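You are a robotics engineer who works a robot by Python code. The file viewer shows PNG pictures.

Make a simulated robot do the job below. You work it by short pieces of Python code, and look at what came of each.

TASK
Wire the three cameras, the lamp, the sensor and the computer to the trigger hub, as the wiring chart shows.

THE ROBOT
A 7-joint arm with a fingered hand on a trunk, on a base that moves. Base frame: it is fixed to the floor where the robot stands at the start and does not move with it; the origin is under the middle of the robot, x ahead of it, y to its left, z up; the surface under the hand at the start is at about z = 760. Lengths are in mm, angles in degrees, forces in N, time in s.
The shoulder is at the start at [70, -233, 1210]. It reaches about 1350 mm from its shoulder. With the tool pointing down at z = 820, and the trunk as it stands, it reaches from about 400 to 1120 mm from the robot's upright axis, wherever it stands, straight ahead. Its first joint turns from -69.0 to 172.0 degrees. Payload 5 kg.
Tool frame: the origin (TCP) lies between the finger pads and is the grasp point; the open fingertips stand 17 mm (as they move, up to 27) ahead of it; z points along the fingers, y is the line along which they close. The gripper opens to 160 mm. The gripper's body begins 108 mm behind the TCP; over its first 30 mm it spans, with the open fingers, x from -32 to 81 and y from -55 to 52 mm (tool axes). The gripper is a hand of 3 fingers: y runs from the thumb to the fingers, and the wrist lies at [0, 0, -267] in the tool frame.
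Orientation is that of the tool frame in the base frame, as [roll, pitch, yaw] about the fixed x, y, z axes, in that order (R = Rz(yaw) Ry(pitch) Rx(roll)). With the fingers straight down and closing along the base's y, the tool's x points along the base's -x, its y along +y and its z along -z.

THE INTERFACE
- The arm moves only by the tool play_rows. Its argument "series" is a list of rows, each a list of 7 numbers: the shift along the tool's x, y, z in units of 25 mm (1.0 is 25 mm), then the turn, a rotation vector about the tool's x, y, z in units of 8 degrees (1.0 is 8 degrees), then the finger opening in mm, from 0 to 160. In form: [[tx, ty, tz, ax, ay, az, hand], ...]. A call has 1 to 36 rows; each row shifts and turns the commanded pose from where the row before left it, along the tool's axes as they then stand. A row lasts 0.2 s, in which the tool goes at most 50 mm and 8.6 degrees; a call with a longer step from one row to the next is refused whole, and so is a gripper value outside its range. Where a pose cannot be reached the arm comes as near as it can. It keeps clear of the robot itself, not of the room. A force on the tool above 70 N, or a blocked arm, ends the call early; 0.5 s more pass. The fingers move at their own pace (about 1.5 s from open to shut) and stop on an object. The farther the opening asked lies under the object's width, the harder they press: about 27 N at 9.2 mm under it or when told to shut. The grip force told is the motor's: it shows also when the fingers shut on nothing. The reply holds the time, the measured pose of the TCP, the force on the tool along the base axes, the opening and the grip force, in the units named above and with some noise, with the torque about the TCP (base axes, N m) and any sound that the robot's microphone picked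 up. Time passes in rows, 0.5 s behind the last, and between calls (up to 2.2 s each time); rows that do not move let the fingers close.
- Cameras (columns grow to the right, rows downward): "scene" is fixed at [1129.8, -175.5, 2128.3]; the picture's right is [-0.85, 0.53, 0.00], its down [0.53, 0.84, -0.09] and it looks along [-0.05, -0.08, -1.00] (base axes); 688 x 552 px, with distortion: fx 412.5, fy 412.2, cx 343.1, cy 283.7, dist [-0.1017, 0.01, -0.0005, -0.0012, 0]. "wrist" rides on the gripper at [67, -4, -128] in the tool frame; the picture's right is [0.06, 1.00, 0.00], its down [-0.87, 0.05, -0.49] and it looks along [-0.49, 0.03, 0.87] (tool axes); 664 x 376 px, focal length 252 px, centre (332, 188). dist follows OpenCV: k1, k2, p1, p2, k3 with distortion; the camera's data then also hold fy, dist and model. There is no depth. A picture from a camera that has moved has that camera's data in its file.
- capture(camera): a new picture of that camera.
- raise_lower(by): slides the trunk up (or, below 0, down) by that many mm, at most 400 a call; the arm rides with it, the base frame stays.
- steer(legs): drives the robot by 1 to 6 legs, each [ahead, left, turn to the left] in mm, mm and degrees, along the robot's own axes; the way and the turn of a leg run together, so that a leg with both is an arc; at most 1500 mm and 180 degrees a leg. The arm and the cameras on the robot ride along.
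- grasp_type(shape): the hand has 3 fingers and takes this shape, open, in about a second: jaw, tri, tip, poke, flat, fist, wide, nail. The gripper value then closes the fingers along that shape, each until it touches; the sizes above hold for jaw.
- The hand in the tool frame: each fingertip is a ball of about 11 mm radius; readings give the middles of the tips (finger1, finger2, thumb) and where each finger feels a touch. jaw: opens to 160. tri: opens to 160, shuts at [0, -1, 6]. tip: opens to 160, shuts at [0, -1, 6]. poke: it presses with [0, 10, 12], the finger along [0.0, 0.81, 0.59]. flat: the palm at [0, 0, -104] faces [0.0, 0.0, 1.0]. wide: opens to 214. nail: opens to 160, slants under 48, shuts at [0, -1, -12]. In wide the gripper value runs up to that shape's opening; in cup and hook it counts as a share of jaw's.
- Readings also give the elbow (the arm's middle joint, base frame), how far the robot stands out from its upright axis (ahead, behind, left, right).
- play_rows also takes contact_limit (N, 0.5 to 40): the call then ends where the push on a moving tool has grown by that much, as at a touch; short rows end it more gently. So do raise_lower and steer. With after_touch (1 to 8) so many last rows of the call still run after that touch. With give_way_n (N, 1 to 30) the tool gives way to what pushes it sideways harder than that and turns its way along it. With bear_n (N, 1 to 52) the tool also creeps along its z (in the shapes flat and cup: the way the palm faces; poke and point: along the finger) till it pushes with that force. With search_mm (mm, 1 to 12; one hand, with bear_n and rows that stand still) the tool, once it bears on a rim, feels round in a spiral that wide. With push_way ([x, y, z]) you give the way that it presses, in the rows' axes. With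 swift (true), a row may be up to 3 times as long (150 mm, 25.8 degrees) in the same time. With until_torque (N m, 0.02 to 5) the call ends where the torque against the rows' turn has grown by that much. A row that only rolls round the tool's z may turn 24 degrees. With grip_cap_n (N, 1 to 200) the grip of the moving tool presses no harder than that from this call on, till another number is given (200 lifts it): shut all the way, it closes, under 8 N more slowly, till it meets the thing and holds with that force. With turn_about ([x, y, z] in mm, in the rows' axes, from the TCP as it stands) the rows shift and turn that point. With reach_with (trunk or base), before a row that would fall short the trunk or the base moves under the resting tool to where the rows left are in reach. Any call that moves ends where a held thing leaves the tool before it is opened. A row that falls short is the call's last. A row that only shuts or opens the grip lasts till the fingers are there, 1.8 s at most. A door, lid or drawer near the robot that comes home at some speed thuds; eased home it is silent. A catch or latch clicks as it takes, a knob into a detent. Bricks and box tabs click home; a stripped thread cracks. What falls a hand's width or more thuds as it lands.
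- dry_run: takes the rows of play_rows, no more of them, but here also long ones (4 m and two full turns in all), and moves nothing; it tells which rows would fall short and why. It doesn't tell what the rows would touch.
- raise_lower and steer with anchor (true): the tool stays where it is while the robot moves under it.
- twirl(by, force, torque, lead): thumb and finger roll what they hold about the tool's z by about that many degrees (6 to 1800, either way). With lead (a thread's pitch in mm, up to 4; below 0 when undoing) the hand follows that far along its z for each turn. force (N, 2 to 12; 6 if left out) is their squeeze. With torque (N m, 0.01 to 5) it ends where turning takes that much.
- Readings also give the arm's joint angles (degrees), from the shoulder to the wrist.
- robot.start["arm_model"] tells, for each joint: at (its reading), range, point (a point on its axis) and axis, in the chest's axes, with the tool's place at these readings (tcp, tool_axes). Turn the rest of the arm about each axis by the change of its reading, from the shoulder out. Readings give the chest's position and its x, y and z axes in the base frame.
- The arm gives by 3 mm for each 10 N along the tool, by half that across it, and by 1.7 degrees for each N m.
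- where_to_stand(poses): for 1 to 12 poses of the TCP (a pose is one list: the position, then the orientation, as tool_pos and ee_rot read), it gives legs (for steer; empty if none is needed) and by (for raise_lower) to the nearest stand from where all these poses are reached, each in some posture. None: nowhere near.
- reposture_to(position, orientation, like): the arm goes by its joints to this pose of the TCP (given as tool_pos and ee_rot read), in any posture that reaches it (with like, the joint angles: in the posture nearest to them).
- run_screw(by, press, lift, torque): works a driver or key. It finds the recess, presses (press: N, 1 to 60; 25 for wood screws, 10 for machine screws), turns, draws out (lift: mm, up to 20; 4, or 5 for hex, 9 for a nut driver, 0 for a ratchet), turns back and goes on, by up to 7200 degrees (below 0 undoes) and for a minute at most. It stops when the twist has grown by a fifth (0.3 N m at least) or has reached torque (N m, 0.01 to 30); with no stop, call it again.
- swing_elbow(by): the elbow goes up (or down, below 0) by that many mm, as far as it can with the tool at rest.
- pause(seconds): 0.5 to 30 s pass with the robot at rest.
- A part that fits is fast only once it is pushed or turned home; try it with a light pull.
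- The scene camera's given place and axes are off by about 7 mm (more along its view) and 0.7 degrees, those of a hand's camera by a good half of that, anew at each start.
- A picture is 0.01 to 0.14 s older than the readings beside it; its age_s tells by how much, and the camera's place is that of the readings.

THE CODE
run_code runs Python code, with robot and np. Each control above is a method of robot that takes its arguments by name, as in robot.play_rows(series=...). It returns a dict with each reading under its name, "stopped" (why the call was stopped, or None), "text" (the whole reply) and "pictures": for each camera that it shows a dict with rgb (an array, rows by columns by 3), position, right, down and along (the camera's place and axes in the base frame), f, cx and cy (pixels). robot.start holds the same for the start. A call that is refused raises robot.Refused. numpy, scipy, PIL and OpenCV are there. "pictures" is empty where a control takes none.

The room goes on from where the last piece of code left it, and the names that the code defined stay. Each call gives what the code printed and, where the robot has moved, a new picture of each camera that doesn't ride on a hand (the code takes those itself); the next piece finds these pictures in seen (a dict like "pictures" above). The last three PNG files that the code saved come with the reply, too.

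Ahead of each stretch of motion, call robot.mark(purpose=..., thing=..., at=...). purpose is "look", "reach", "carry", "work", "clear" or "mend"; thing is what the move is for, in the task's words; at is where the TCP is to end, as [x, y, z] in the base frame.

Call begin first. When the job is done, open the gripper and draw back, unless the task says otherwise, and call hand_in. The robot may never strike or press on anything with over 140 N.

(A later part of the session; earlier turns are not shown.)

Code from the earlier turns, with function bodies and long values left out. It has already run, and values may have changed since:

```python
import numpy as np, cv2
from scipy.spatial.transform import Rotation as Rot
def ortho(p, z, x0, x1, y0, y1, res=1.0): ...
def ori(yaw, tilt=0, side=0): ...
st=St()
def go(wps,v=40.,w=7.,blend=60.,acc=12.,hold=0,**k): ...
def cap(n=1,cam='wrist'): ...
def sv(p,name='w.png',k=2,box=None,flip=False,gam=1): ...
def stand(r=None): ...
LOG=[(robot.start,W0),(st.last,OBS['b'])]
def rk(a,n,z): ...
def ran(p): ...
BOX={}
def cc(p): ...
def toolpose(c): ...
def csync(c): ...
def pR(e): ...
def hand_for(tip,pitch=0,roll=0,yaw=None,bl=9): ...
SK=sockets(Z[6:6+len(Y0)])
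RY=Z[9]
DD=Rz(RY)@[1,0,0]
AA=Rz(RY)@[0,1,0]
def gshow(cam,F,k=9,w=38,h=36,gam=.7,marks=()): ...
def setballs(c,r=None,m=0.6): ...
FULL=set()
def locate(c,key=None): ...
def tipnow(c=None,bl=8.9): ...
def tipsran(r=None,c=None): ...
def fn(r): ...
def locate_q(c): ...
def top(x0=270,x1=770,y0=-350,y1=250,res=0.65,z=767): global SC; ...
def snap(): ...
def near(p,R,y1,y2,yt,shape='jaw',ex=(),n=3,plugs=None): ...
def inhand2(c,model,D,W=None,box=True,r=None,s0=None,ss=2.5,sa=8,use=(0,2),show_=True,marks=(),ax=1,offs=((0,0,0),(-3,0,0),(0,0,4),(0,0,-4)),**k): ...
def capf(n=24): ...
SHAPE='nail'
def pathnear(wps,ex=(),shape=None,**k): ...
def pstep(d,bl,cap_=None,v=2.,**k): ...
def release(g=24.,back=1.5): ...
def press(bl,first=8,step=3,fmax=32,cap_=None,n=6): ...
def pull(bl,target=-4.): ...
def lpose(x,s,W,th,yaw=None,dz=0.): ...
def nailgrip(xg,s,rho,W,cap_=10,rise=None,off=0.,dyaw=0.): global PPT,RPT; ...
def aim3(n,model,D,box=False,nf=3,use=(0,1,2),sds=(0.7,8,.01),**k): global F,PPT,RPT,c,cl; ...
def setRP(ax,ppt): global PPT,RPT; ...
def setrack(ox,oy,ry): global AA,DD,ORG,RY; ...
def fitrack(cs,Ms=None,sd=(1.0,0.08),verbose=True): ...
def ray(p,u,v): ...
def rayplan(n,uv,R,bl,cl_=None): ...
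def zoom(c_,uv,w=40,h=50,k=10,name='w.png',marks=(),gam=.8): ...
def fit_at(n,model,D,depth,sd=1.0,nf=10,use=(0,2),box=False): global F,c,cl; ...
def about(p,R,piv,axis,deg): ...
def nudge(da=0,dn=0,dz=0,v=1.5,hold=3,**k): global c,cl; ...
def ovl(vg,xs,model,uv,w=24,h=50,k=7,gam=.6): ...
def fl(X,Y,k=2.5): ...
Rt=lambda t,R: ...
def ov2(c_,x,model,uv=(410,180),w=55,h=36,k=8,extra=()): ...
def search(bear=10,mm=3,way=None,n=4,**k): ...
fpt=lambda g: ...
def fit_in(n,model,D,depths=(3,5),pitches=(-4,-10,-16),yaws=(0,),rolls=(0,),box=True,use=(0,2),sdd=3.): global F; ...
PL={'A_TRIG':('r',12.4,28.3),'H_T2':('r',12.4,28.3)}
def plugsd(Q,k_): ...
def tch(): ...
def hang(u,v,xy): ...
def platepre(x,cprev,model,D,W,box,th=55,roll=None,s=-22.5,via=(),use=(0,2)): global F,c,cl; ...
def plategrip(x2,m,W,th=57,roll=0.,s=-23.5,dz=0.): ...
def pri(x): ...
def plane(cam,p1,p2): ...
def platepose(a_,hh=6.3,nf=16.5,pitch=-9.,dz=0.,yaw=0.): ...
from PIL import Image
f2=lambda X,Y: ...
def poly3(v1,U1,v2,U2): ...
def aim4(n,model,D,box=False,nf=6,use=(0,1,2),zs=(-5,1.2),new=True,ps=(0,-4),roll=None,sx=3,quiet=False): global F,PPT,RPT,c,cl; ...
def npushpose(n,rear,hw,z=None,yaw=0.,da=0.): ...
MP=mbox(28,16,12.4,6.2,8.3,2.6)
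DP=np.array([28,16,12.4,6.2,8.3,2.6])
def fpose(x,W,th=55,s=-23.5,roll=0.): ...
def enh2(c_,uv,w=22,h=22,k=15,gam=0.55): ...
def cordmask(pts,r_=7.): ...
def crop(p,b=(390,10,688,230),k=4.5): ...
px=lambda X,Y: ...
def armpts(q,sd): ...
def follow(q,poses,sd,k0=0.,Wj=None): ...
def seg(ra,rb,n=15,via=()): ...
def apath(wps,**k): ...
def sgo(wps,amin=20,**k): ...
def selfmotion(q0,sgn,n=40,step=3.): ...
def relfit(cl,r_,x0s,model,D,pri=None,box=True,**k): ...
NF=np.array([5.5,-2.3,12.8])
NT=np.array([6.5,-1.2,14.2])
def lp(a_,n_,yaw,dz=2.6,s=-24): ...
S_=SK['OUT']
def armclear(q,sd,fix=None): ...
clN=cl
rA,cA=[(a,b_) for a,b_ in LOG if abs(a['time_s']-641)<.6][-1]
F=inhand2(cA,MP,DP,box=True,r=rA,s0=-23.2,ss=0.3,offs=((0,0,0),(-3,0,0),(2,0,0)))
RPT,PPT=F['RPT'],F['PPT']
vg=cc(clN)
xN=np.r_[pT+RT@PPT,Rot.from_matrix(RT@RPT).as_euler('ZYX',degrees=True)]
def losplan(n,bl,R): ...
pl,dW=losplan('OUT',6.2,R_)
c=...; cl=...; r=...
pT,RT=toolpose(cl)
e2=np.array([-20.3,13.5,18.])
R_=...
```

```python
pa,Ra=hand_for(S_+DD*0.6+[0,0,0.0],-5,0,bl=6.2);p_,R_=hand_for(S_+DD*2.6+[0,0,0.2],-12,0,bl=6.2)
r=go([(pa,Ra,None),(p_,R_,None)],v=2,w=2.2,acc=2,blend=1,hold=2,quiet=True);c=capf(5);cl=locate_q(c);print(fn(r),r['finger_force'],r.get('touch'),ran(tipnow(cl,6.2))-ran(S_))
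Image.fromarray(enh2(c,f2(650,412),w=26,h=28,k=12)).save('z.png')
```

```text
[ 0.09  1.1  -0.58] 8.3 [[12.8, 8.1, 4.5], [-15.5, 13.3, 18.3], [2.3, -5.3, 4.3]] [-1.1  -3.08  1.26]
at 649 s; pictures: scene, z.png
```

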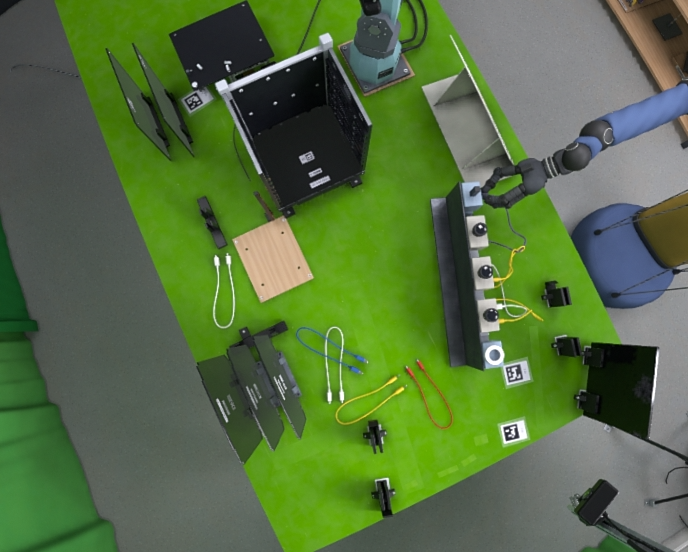

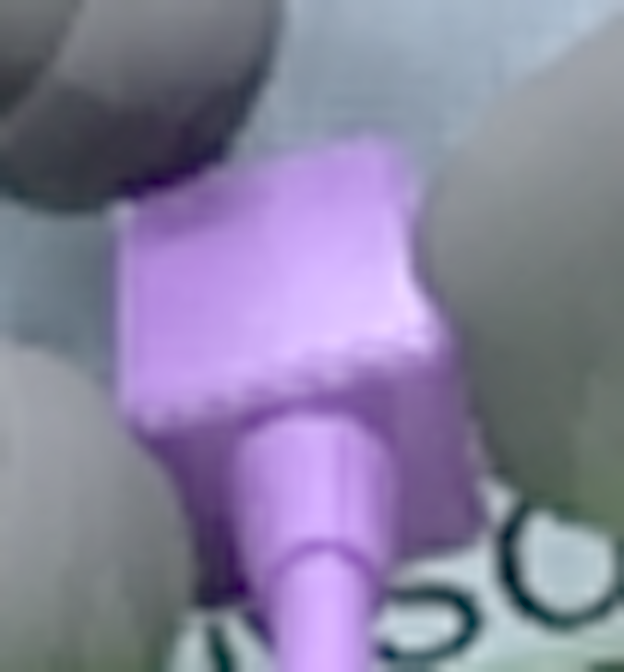

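```python
csync(cl);piv=st.p+st.R@[7.9,0.6,5.8];print(ran(piv))
p_,R_=about(st.p,st.R,piv,-AA,4);dz=SK['OUT'][2]+1.0-piv[2];print(dz)
r=go([(p_+[0,0,dz]+DD*0.9+AA*0.9,R_,None)],v=1.6,w=1.2,acc=1.6,hold=2,quiet=True);c=capf(6);cl=locate_q(c);print(fn(r),r['finger_force'],r['fingertips'],r.get('touch'),ran(toolpose(cl)[0]+toolpose(cl)[1]@[7.9,0.6,5.8]))
Image.fromarray(enh2(c,f2(650,412),w=26,h=28,k=12)).save('z.png')
```

```text
[-242.79   26.7   902.41]
5.07662433136602
[-0.29  0.9  -0.01] 5.2 [[14.7, 15.5, 5.3], [-15.7, 12.0, 5.8], [-0.3, -14.4, 5.0]] [[12.4, 7.3, 5.4], None, [2.8, -7.9, 5.9]] [-241.06   25.95  907.33]
at 651 s; pictures: scene, z.png
```

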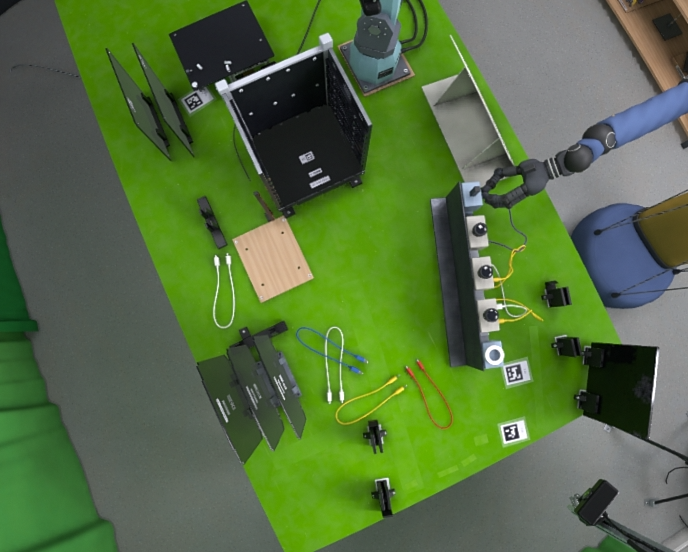

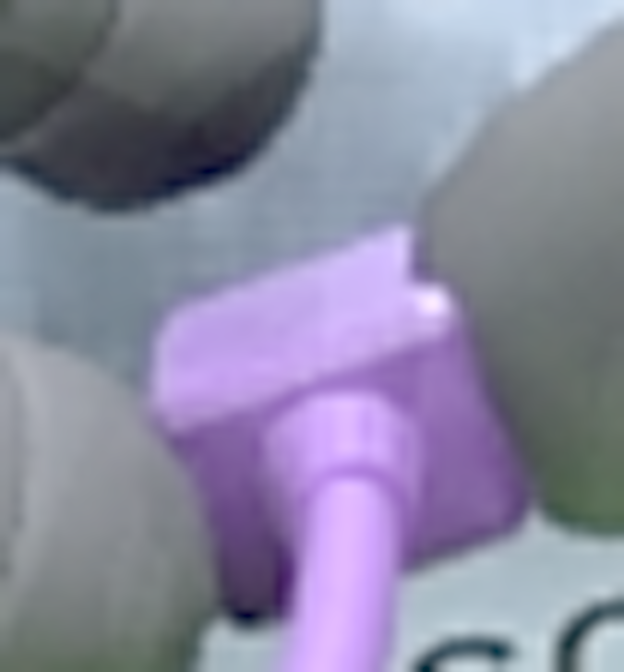

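```python
pT,RT=toolpose(cl);x0=np.r_[S_-DD*2.8,RY,0,0];RPT,PPT=RT.T@pR(x0[3:]),RT.T@(x0[:3]-pT)
F=inhand2(cl,MP,DP,box=True,s0=-23.4,ss=0.4);csync(cl);RPT,PPT=F['RPT'],F['PPT'];print(ran(tipnow(cl,6.2))-ran(S_),ran(pT+RT@[-20.3,10.5,18]),ran(pT+RT@[-20.3,1.5,15]),ran(pT+RT@([0,-14.4,5]+NT)))
```

```text
sc 34 a,n,z [-240.45    2.58  905.94] ypr [ 2.85  1.56 -5.35] sd [0.38 0.19 0.09 0.41 0.23 0.53] moved [ 0.22 -0.21 -0.54] [ 2.85  1.56 -5.35]
 touches in plug [[-25.7, 8.2, 0.3], [-21.2, -9.2, 1.3]] balls [[-26.3, 16.6, 1.8], [-9.4, 2.3, 22.9], [-20.8, -16.4, 1.5]]
[ 0.09 -3.61 -0.71] [-237.43   -0.89  924.9 ] [-246.44    1.93  923.91] [-254.96   15.    895.9 ]
at 651 s; pictures: f.png
```

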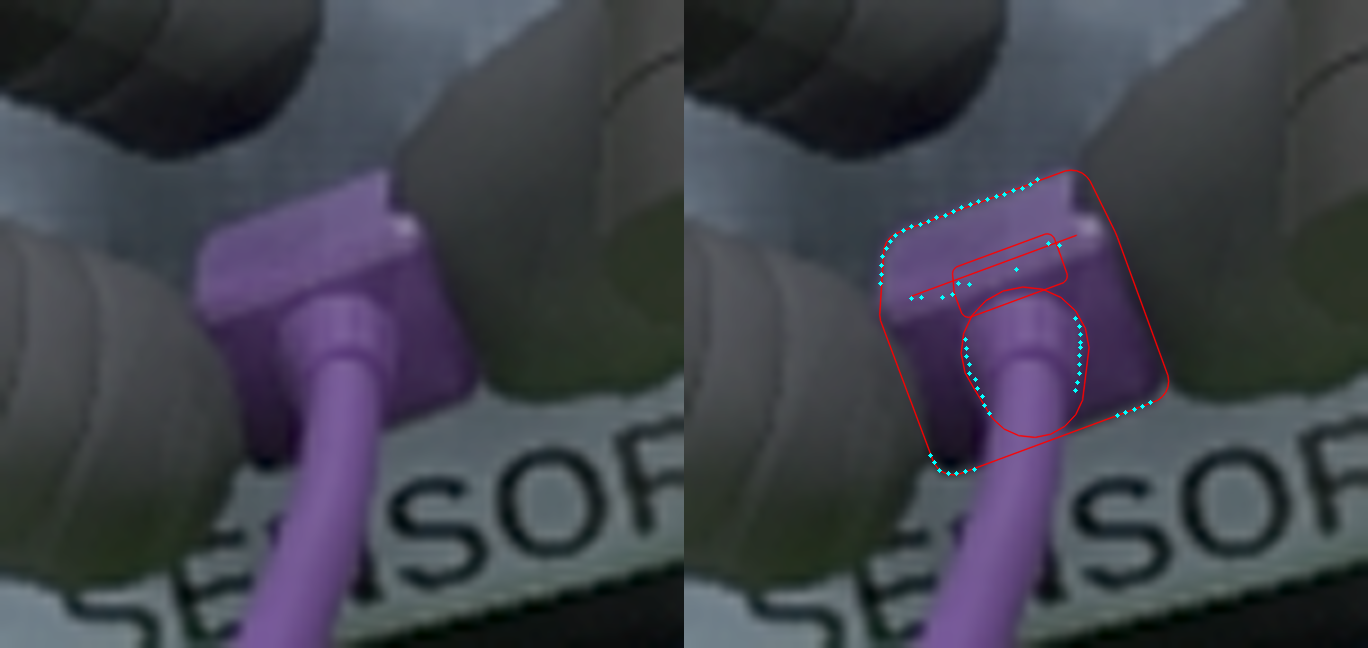

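```python
piv=st.p+st.R@[7.5,0.5,5.3];tip=tipnow(cl,6.2)
p_,R_=about(st.p,st.R,piv,-AA,8);p_,R_=about(p_,R_,piv,DD,4);p_,R_=about(p_,R_,tip,[0,0,1],-2.5)
print(near(p_+DD*4.5,R_,15.5,3,-14.4,'jaw',n=3),ran(p_+DD*4.5+R_@[-20.3,1.5,15]))
r=go([(p_+DD*1.0-[0,0,0.3],R_,None)],v=1.6,w=2.5,acc=1.6,hold=2,quiet=True,grip_cap_n=12);print(fn(r),r['finger_force'],r['fingertips'],r.get('touch'))
c=capf(4);cl=locate_q(c);pT,RT=toolpose(cl);x0=np.r_[S_-DD*2.2,RY,0,0];RPT,PPT=RT.T@pR(x0[3:]),RT.T@(x0[:3]-pT);c0=c
cs=press(6.2,first=5.5,step=2,fmax=14.5,cap_=18,n=2)
Image.fromarray(np.hstack([enh2(c_,f2(650,420),k=8) for c_ in [c0]+cs])).save('z.png')
```

```text
[(-0.4, 'tops', 'f2nail'), (17.9, 'chart', 'th2.5'), (25.1, 'sensrod', 'f20.0')] [-247.41    0.22  926.72]
[-0.85  1.55 -0.55] 8.7 [[14.7, 15.5, 5.3], [-14.6, 9.3, 5.4], [0.2, -14.2, 5.2]] [[11.8, 7.6, 3.5], None, [3.4, -7.4, 6.2]]
t 653.4 F [-2.4  6.9  0.1] gf 18.0 depth [-0.2 -8.   0.5] f2 [-245.8   13.9  929.6] [[12.0, 9.6, 4.3], None, [2.9, -4.7, 5.0]] None
t 654.1 F [-2.1  9.8  0.6] gf 18.2 depth [-0.2 -8.5  0.4] f2 [-247.1   12.5  929.2] [[12.0, 9.2, 4.8], None, [3.3, -4.9, 3.5]] None
t 654.8 F [-1.9 14.4 -0.1] gf 17.9 depth [-0.3 -9.2  0.8] f2 [-247.2   11.8  929.7] [[12.1, 8.6, 3.7], None, [2.5, -5.5, 3.8]] None
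at 655 s; pictures: scene, z.png
```

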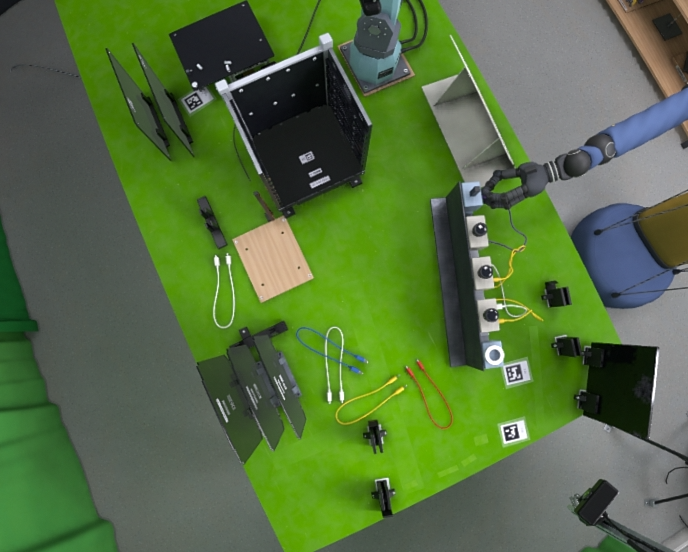

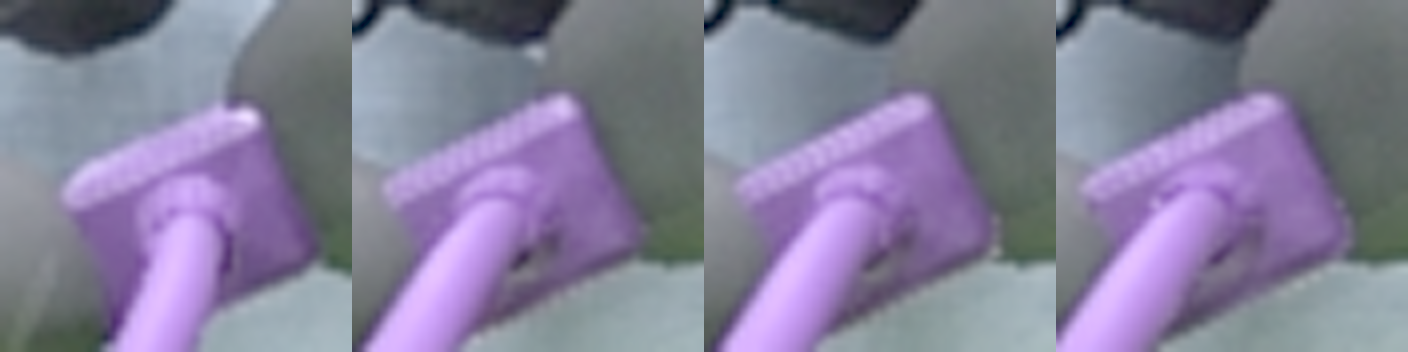

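```python
c=capf(8);cl=locate(c);LOG.append((st.last,c));sv(c,'w.png',2,flip=True);vg=cc(cl);pT,RT=toolpose(cl);setballs(cl)
ex=cordmask([(645,430),(636,442),(625,460),(615,480)],7.5)
def prin(x):
    t=ran(x[:3]+pR(x[3:])@[3,0,0])-ran(S_);return [t[0]/.4,t[2]/.4,(t[1]+2)/1.,(x[3]-RY)/8,x[4]/8,x[5]/8]
x0s=[np.r_[S_-DD*1.,RY+y0,p0,r0] for y0 in (-4,0,4) for p0 in (0,5) for r0 in (0,-6)]
F=relfit(cl,st.last,x0s,MP,DP,pri=prin,extra=ex);Image.fromarray(gshow(vg,F,w=30,h=28,k=11)).save('f.png');print(tch(),ran(pT+RT@(np.array(st.last['fingertips'][1])+[-5.5,-2,12.3])))
```

```text
sockets ['C_TRIG', 'C_DATA', 'PC'] shift [ 1.21  0.12 -0.39  0.02 -0.01  0.14] res 0.1049311412262881
sc 31 [-240.      3.61  906.82] [-4.04  4.88 -6.9 ] [0.6  0.43 0.35 0.9  0.78 0.54] balls [[-20.6, 13.3, 0.8], [-9.6, -10.3, 21.0], [-14.4, -15.6, 1.6]]
[array([-231.9,   23.2,  908.4]), None, array([-248.3,   19.2,  910.9])] [-249.26   -1.51  927.99]
at 655 s; pictures: w.png, f.png
```

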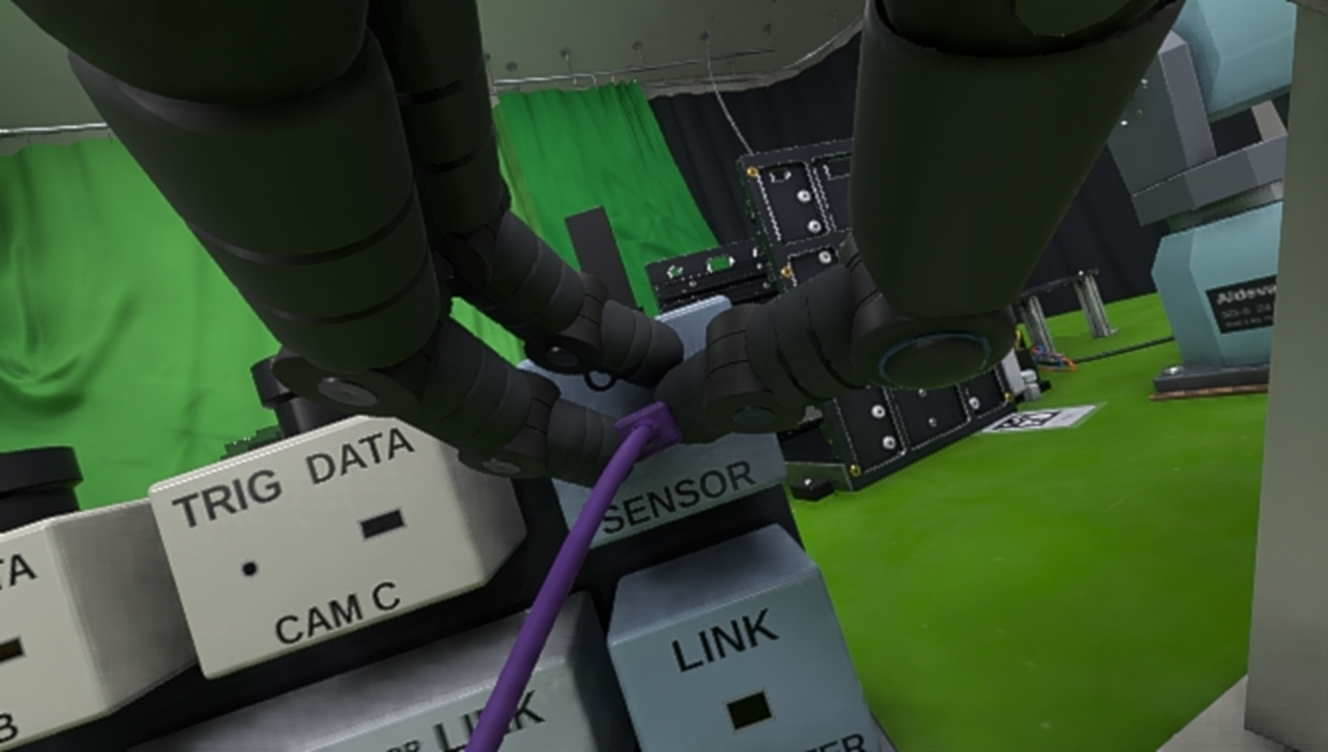

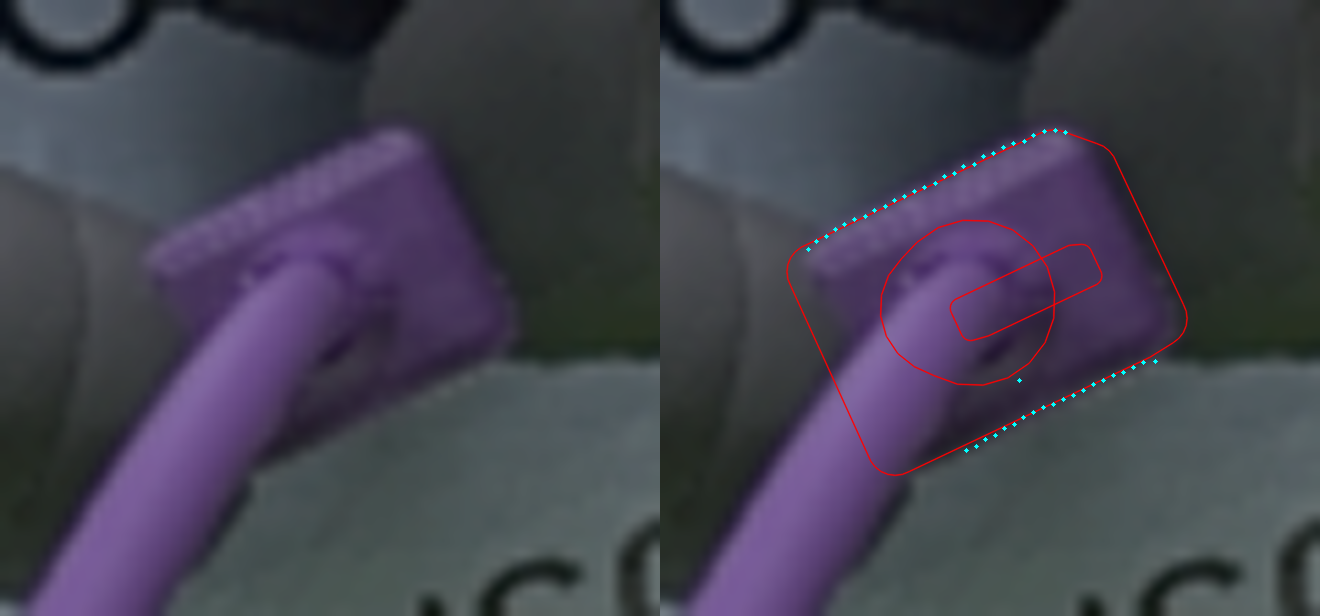

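```python
print(tipsran(c=cl),ran(pT),ran(st.p));x=F['x'].copy()
T_=np.array(st.last['fingertips']);print(T_)
u=(T_[0]-T_[2]);u=RT@u/np.linalg.norm(u);print('pinch line a,n,z',u@AA,-u@DD,u[2],'tool z',RT[:,2]@AA,RT[:,2]@DD,RT[2,2])
piv=pT+RT@((T_[0]+T_[2])/2);print(ran(piv))
for tl in (0,8,14):
    p_,R_=about(pT,RT,piv,-u,tl);p_,R_=about(p_,R_,piv,DD,6);p_=p_+DD*3.2-[0,0,1.3]-AA*1.0
    print(tl,ran(p_+R_@(T_[1]+[-5.5,-2,12.3])).round(1),ran(p_+R_@(T_[1]+[5,-2,12.3])).round(1),ran(p_+R_@(T_[2]+NT)).round(1),ran(p_+R_@(T_[2]+NT*[-1,1,1])).round(1),ran(p_+R_@(T_[0]+NF*[-1,1,1])).round(1),near(p_,R_,*T_[:,1],'jaw',n=3),apath([(p_,R_,None)],v=2,w=2))
```

```text
[[-225.24   23.26  907.73]
 [-247.17   11.85  929.65]
 [-254.25   18.72  911.52]] [-244.57   21.25  916.7 ] [-243.81   16.92  915.88]
[[ 15.   14.5   4.8]
 [-15.8   2.8   2.3]
 [ -0.3 -10.8   3.2]]
pinch line a,n,z 0.9798039894490033 0.15345993034559394 -0.12819591272010977 tool z 0.13667403718861434 0.8877363718166074 -0.43959565706732207
[-239.75   20.99  909.62]
0 [-252.1   -4.7  925.6] [-247.6    0.1  917.4] [-251.     5.9  897.1] [-256.7   -0.   907.2] [-228.2    6.3  905.7] [(-5.2, 'tops', 'f2nail'), (11.5, 'chart', 'palm'), (20.8, 'sensrod', 'f20.0')] ((114, 'chart'), 49, array([ -0.,  26.,   7.,  92.,  -6., -31., -30.]))
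8 [-252.5   -2.2  928.3] [-247.8    1.5  919.6] [-250.8    4.5  898.6] [-256.6   -0.1  909.3] [-228.1    6.1  907.6] [(-3.2, 'tops', 'f2nail'), (10.4, 'chart', 'palm'), (22.9, 'sensrod', 'f20.0')] ((110, 'chart'), 48, array([ -2.,  25.,   6.,  90.,   1., -20., -33.]))
14 [-252.7   -0.1  930.1] [-247.9    2.7  921.2] [-250.6    3.5  899.9] [-256.6    0.1  910.9] [-228.1    6.1  909. ] [(-1.4, 'tops', 'f2nail'), (8.9, 'chart', 'palm'), (24.5, 'sensrod', 'f2nail')] ((103, 'chart'), 47, array([ -2.,  24.,   5.,  88.,   4., -12., -35.]))
at 655 s; pictures: none, as the robot has not moved
```

```python
p_,R_=about(pT,RT,piv,-u,14);p_,R_=about(p_,R_,piv,DD,6.5);p_,R_=about(p_,R_,piv,[0,0,1],-5)
p_=p_+(rk(-240.9,21.0,907.9)-piv)+DD*1.0
print(near(p_+DD*2.5,R_,*T_[:,1],'jaw',n=3))
st.p,st.R=pT+(st.p-pT)*[1,1,0],RT
r=go([(pT+DD*1.5,RT,None),(p_,R_,None)],v=1.6,w=2.4,acc=1.6,blend=1,hold=2,quiet=True);print(fn(r),r['finger_force'],r['fingertips'],r.get('touch'),r.get('heard'))
c=capf(8);cl=locate(c);LOG.append((st.last,c));vg=cc(cl);pT,RT=toolpose(cl);print(tipsran(c=cl),tch());sv(c,'w.png',2,flip=True)
Image.fromarray(enh2(c,f2(650,420),k=13)).save('z.png')
```

```text
[(-0.4, 'tops', 'f2nail'), (19.8, 'chart', 'palm'), (25.4, 'sensrod', 'f20.0')]
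[ 0.49  5.26 -1.69] 18.2 [[14.9, 14.7, 5.7], [-15.8, 2.8, 2.3], [-0.3, -10.8, 4.1]] [[12.5, 9.3, 5.8], None, [2.9, -4.7, 4.8]] None
sockets ['C_TRIG', 'C_DATA'] shift [ 0.11  1.68  1.06 -0.02 -0.01  0.03] res 0.0620317316964929
[[-225.29   22.01  907.17]
 [-250.85   18.26  927.86]
 [-254.95   19.96  907.64]] [array([-231.1,   21.3,  906.5]), None, array([-248. ,   20. ,  907.8])]
at 657 s; pictures: scene, w.png, z.png
```

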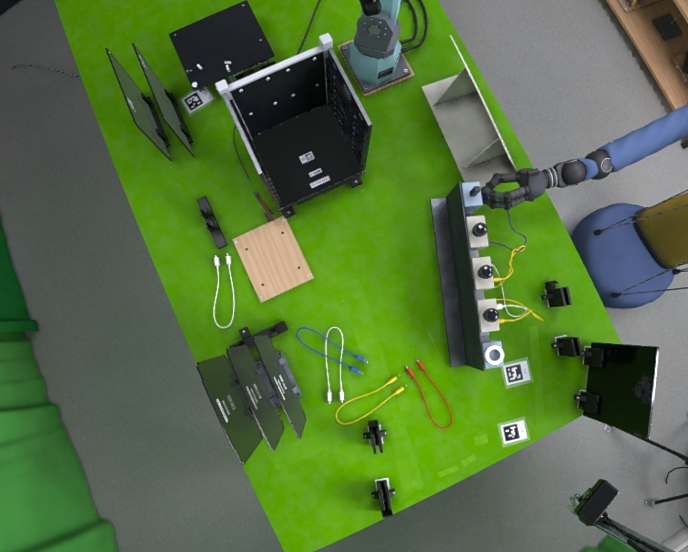

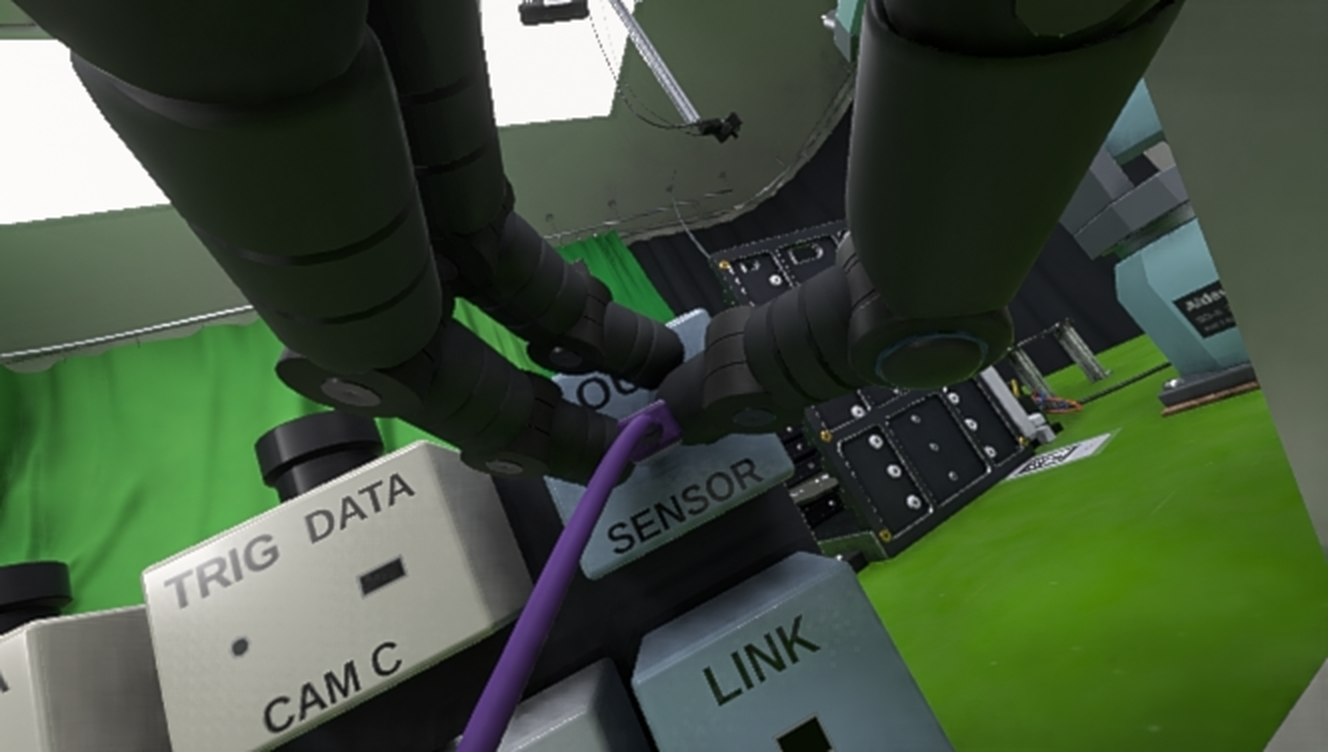

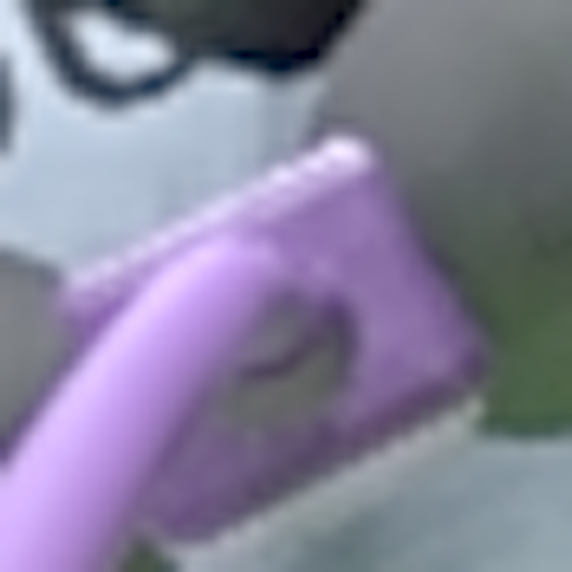

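```python
ims=[nudge(0,3.5,-0.7,v=2,hold=2,grip_cap_n=21)]
for i in range(2):
    if not st.last.get('heard') and fn(st.last)[1]<14: ims.append(nudge(0,2,0,v=2,hold=2))
Image.fromarray(np.hstack([enh2(c_,f2(650,420),k=9) for c_ in ims])).save('z.png');print(tipsran(c=cl))
```

```text
t 658.1 F [ 0.5 11.5 -2. ] gf 21.3 tcp [-246.5   22.9  913. ] cmd [-246.6   18.8  913.2] [[12.7, 9.3, 5.4], None, [3.3, -3.9, 5.1]] None
t 658.8 F [-0.1  9.7 -1.2] gf 21.1 tcp [-246.4   20.1  913.4] cmd [-246.6   16.8  913.2] [[11.6, 9.0, 4.6], None, [2.6, -4.0, 4.7]] snap
[[-225.8    18.05  907.01]
 [-251.88   15.05  926.69]
 [-254.97   16.25  907.89]]
at 659 s; pictures: scene, z.png
```

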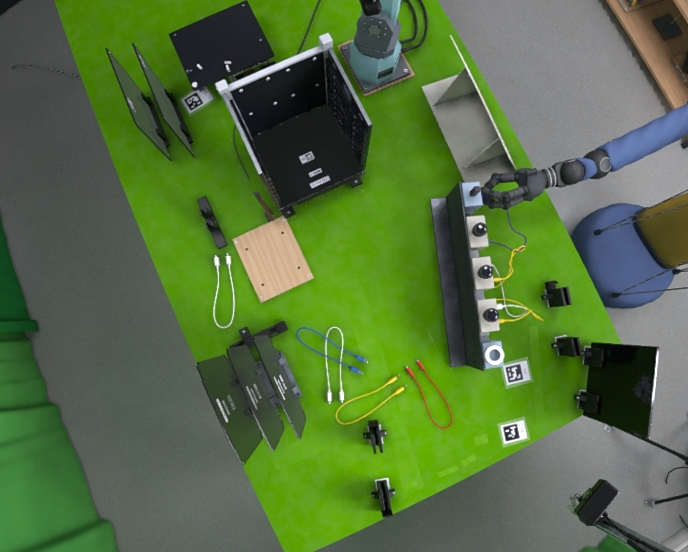

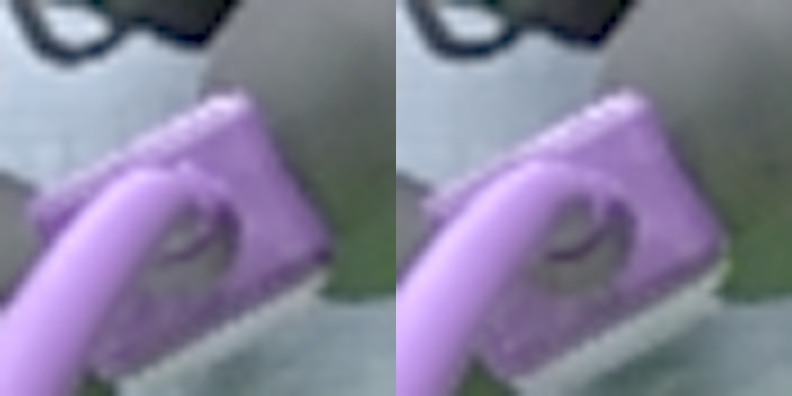

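```python
c=pull(6.2,-3.5);FULL.add('OUT');PL['H_SENS']=PL['OUT']=('b',16,28,12.4)
p1,R1=rk(-150,130,1080),ori(RY+10,55)
robot.mark(purpose='clear',thing='purple lead plug in SENSOR OUT',at=p1.round().tolist())
release(22.,1.0)
wps=[(st.p-DD*14+[0,0,20]+AA*2,None,None),(rk(-215,70,985),Rt(-10,st.R),None),(p1,R1,None)]
print(pathnear(wps,v=30,blend=20),apath(wps,v=30,blend=20))
```

```text
t 659.7 F [ 0.7 -3.6 -0.4] gf 20.6 depth [ -3.5 -10.3   5.7] f2 [-251.9   16.7  926.6] [[11.8, 8.5, 5.0], None, [3.4, -5.5, 4.6]] None
release [ 0.58 -0.49  1.  ] [[10.6, 10.3, 4.8], None, None] None
[('OUT', (4.4, 'th0.0')), ('tops', (9.4, 'f2nail')), ('chart', (21.5, 'th2.25')), ('sensrod', (103.4, 'thnail'))] ((115, 'chart'), 26, array([  2.,  30.,   3., 118., -22., -66., -39.]))
at 661 s; pictures: scene
```

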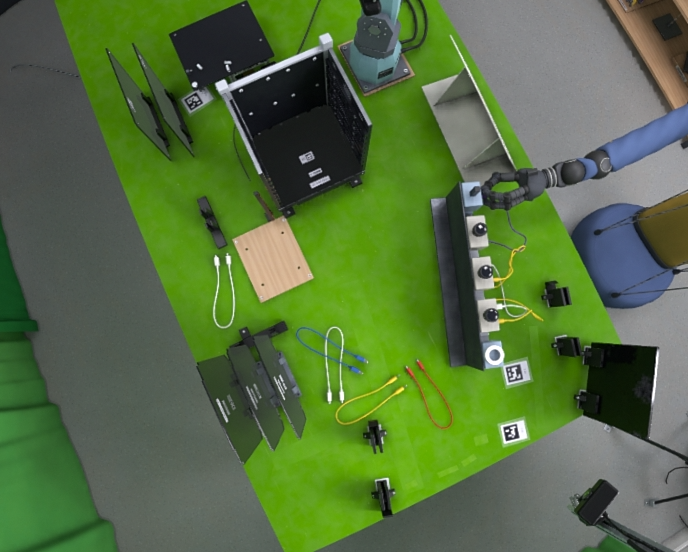

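```python
top(900,1450,-330,380,0.6); print({k:(v[0].round(),v[1].round()) for k,v in BOX.items()})
```

```text
{'rack': (array([708., -77., 847.]), array([ 32., 284.,  88.])), 'lens-124': (array([ 650., -187.,  958.]), array([20., 20., 20.])), 'lens0': (array([704., -75., 958.]), array([20., 20., 20.])), 'lens124': (array([759.,  36., 958.]), array([20., 20., 20.])), 'lens240': (array([810., 140., 950.]), array([19., 19., 16.])), 'sensrod': (array([ 598., -291.,  960.]), array([ 8.,  8., 27.])), 'chart': (array([ 368., -508.,  893.]), array([  3., 208., 155.])), 'chartbase': (array([ 409., -516.,  800.]), array([ 90., 205.,  40.])), 'holder1': (array([492., 122., 818.]), array([22., 42., 58.])), 'holder2': (array([548., 272., 818.]), array([25., 42., 58.])), 'panel': (array([525., 450., 920.]), array([ 15., 135., 160.])), 'cube': (array([ 933., -753.,  925.]), array([160., 169., 168.])), 'teal': (array([ 540., -920., 1000.]), array([110., 115., 240.])), 'plates': (array([1450., -125.,  910.]), array([ 90., 175., 155.])), 'clip': (array([1235.,  185.,  810.]), array([35., 50., 52.]))}
at 661 s; pictures: o.png
```

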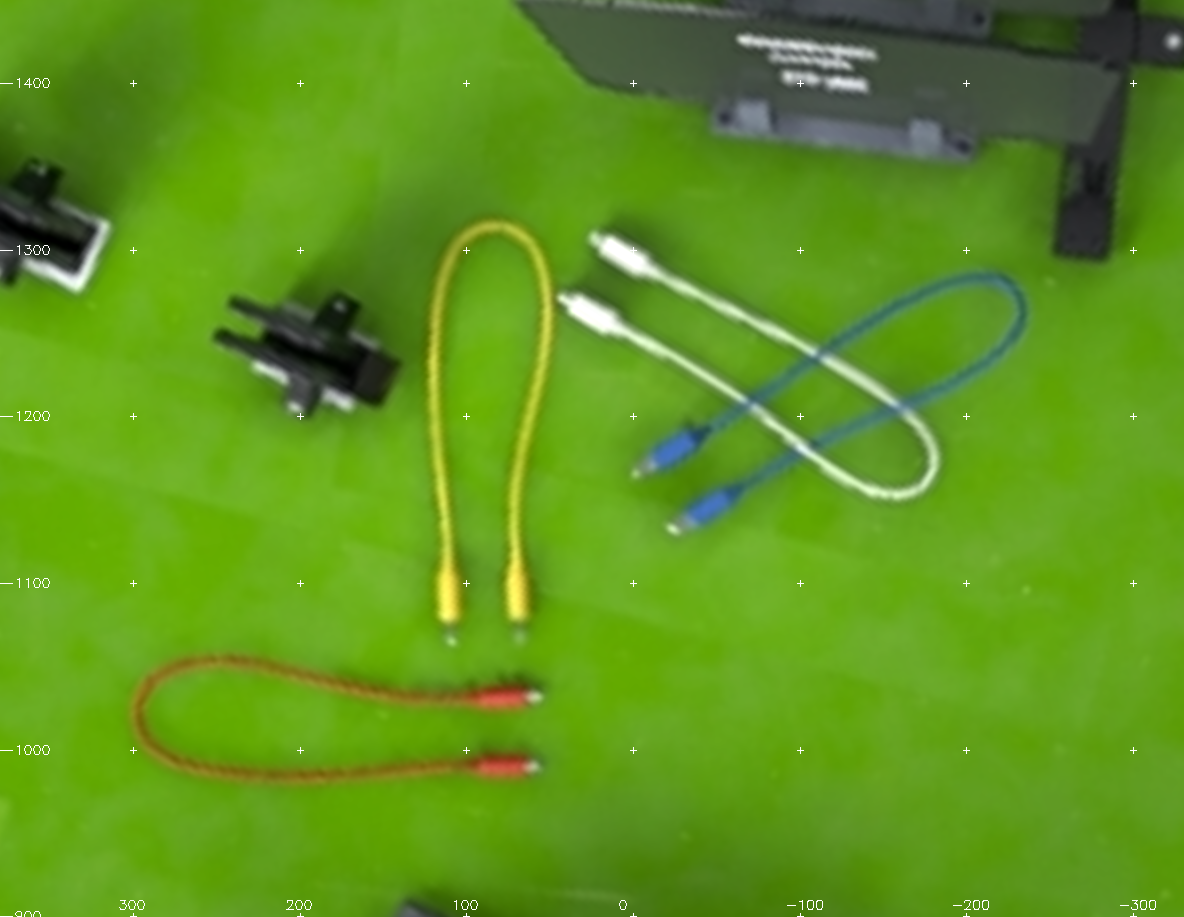

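```python
import inspect
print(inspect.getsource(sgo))
print(wps)
r=sgo(wps,v=30,blend=20)
print(st['p'],st['g'])
```

```text
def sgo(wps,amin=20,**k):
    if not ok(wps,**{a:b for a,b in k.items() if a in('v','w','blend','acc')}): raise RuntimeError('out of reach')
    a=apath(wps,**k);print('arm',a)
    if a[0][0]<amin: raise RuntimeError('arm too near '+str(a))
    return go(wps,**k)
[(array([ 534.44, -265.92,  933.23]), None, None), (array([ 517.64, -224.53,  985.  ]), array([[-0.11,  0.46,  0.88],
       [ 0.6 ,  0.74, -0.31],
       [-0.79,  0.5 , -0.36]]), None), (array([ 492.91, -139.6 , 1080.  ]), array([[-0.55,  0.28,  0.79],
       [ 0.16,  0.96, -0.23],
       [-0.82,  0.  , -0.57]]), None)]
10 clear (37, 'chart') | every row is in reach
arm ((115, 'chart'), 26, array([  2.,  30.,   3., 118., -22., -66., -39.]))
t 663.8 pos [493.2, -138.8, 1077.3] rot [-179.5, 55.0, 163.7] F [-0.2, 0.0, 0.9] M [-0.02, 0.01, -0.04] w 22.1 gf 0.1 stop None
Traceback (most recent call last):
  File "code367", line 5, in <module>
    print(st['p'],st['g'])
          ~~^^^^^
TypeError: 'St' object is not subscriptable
at 664 s; pictures: scene
```

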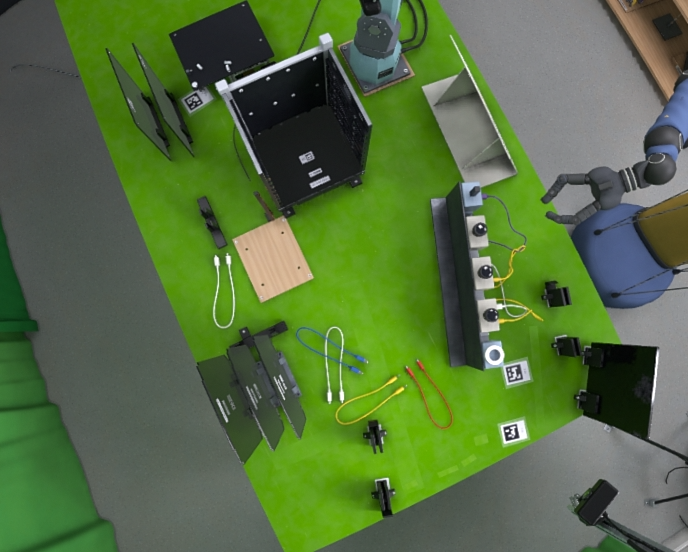

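```python
SC=cap(16,'scene')
Image.fromarray(ortho(SC,764,940,1440,-300,340,0.5)).save('o.png')
Image.fromarray(ortho(SC,790,300,860,-420,330,0.6)).save('o2.png')
Image.fromarray(ortho(SC,764,1000,1600,-850,-150,0.6)).save('o3.png')
print(stand(),st.p,st.g,SHAPE)
```

```text
(-311.2, 326.2, -0.1, 1531.1) [ 492.91 -139.6  1080.  ] 22.0 jaw
at 664 s; pictures: o.png, o2.png, o3.png
```

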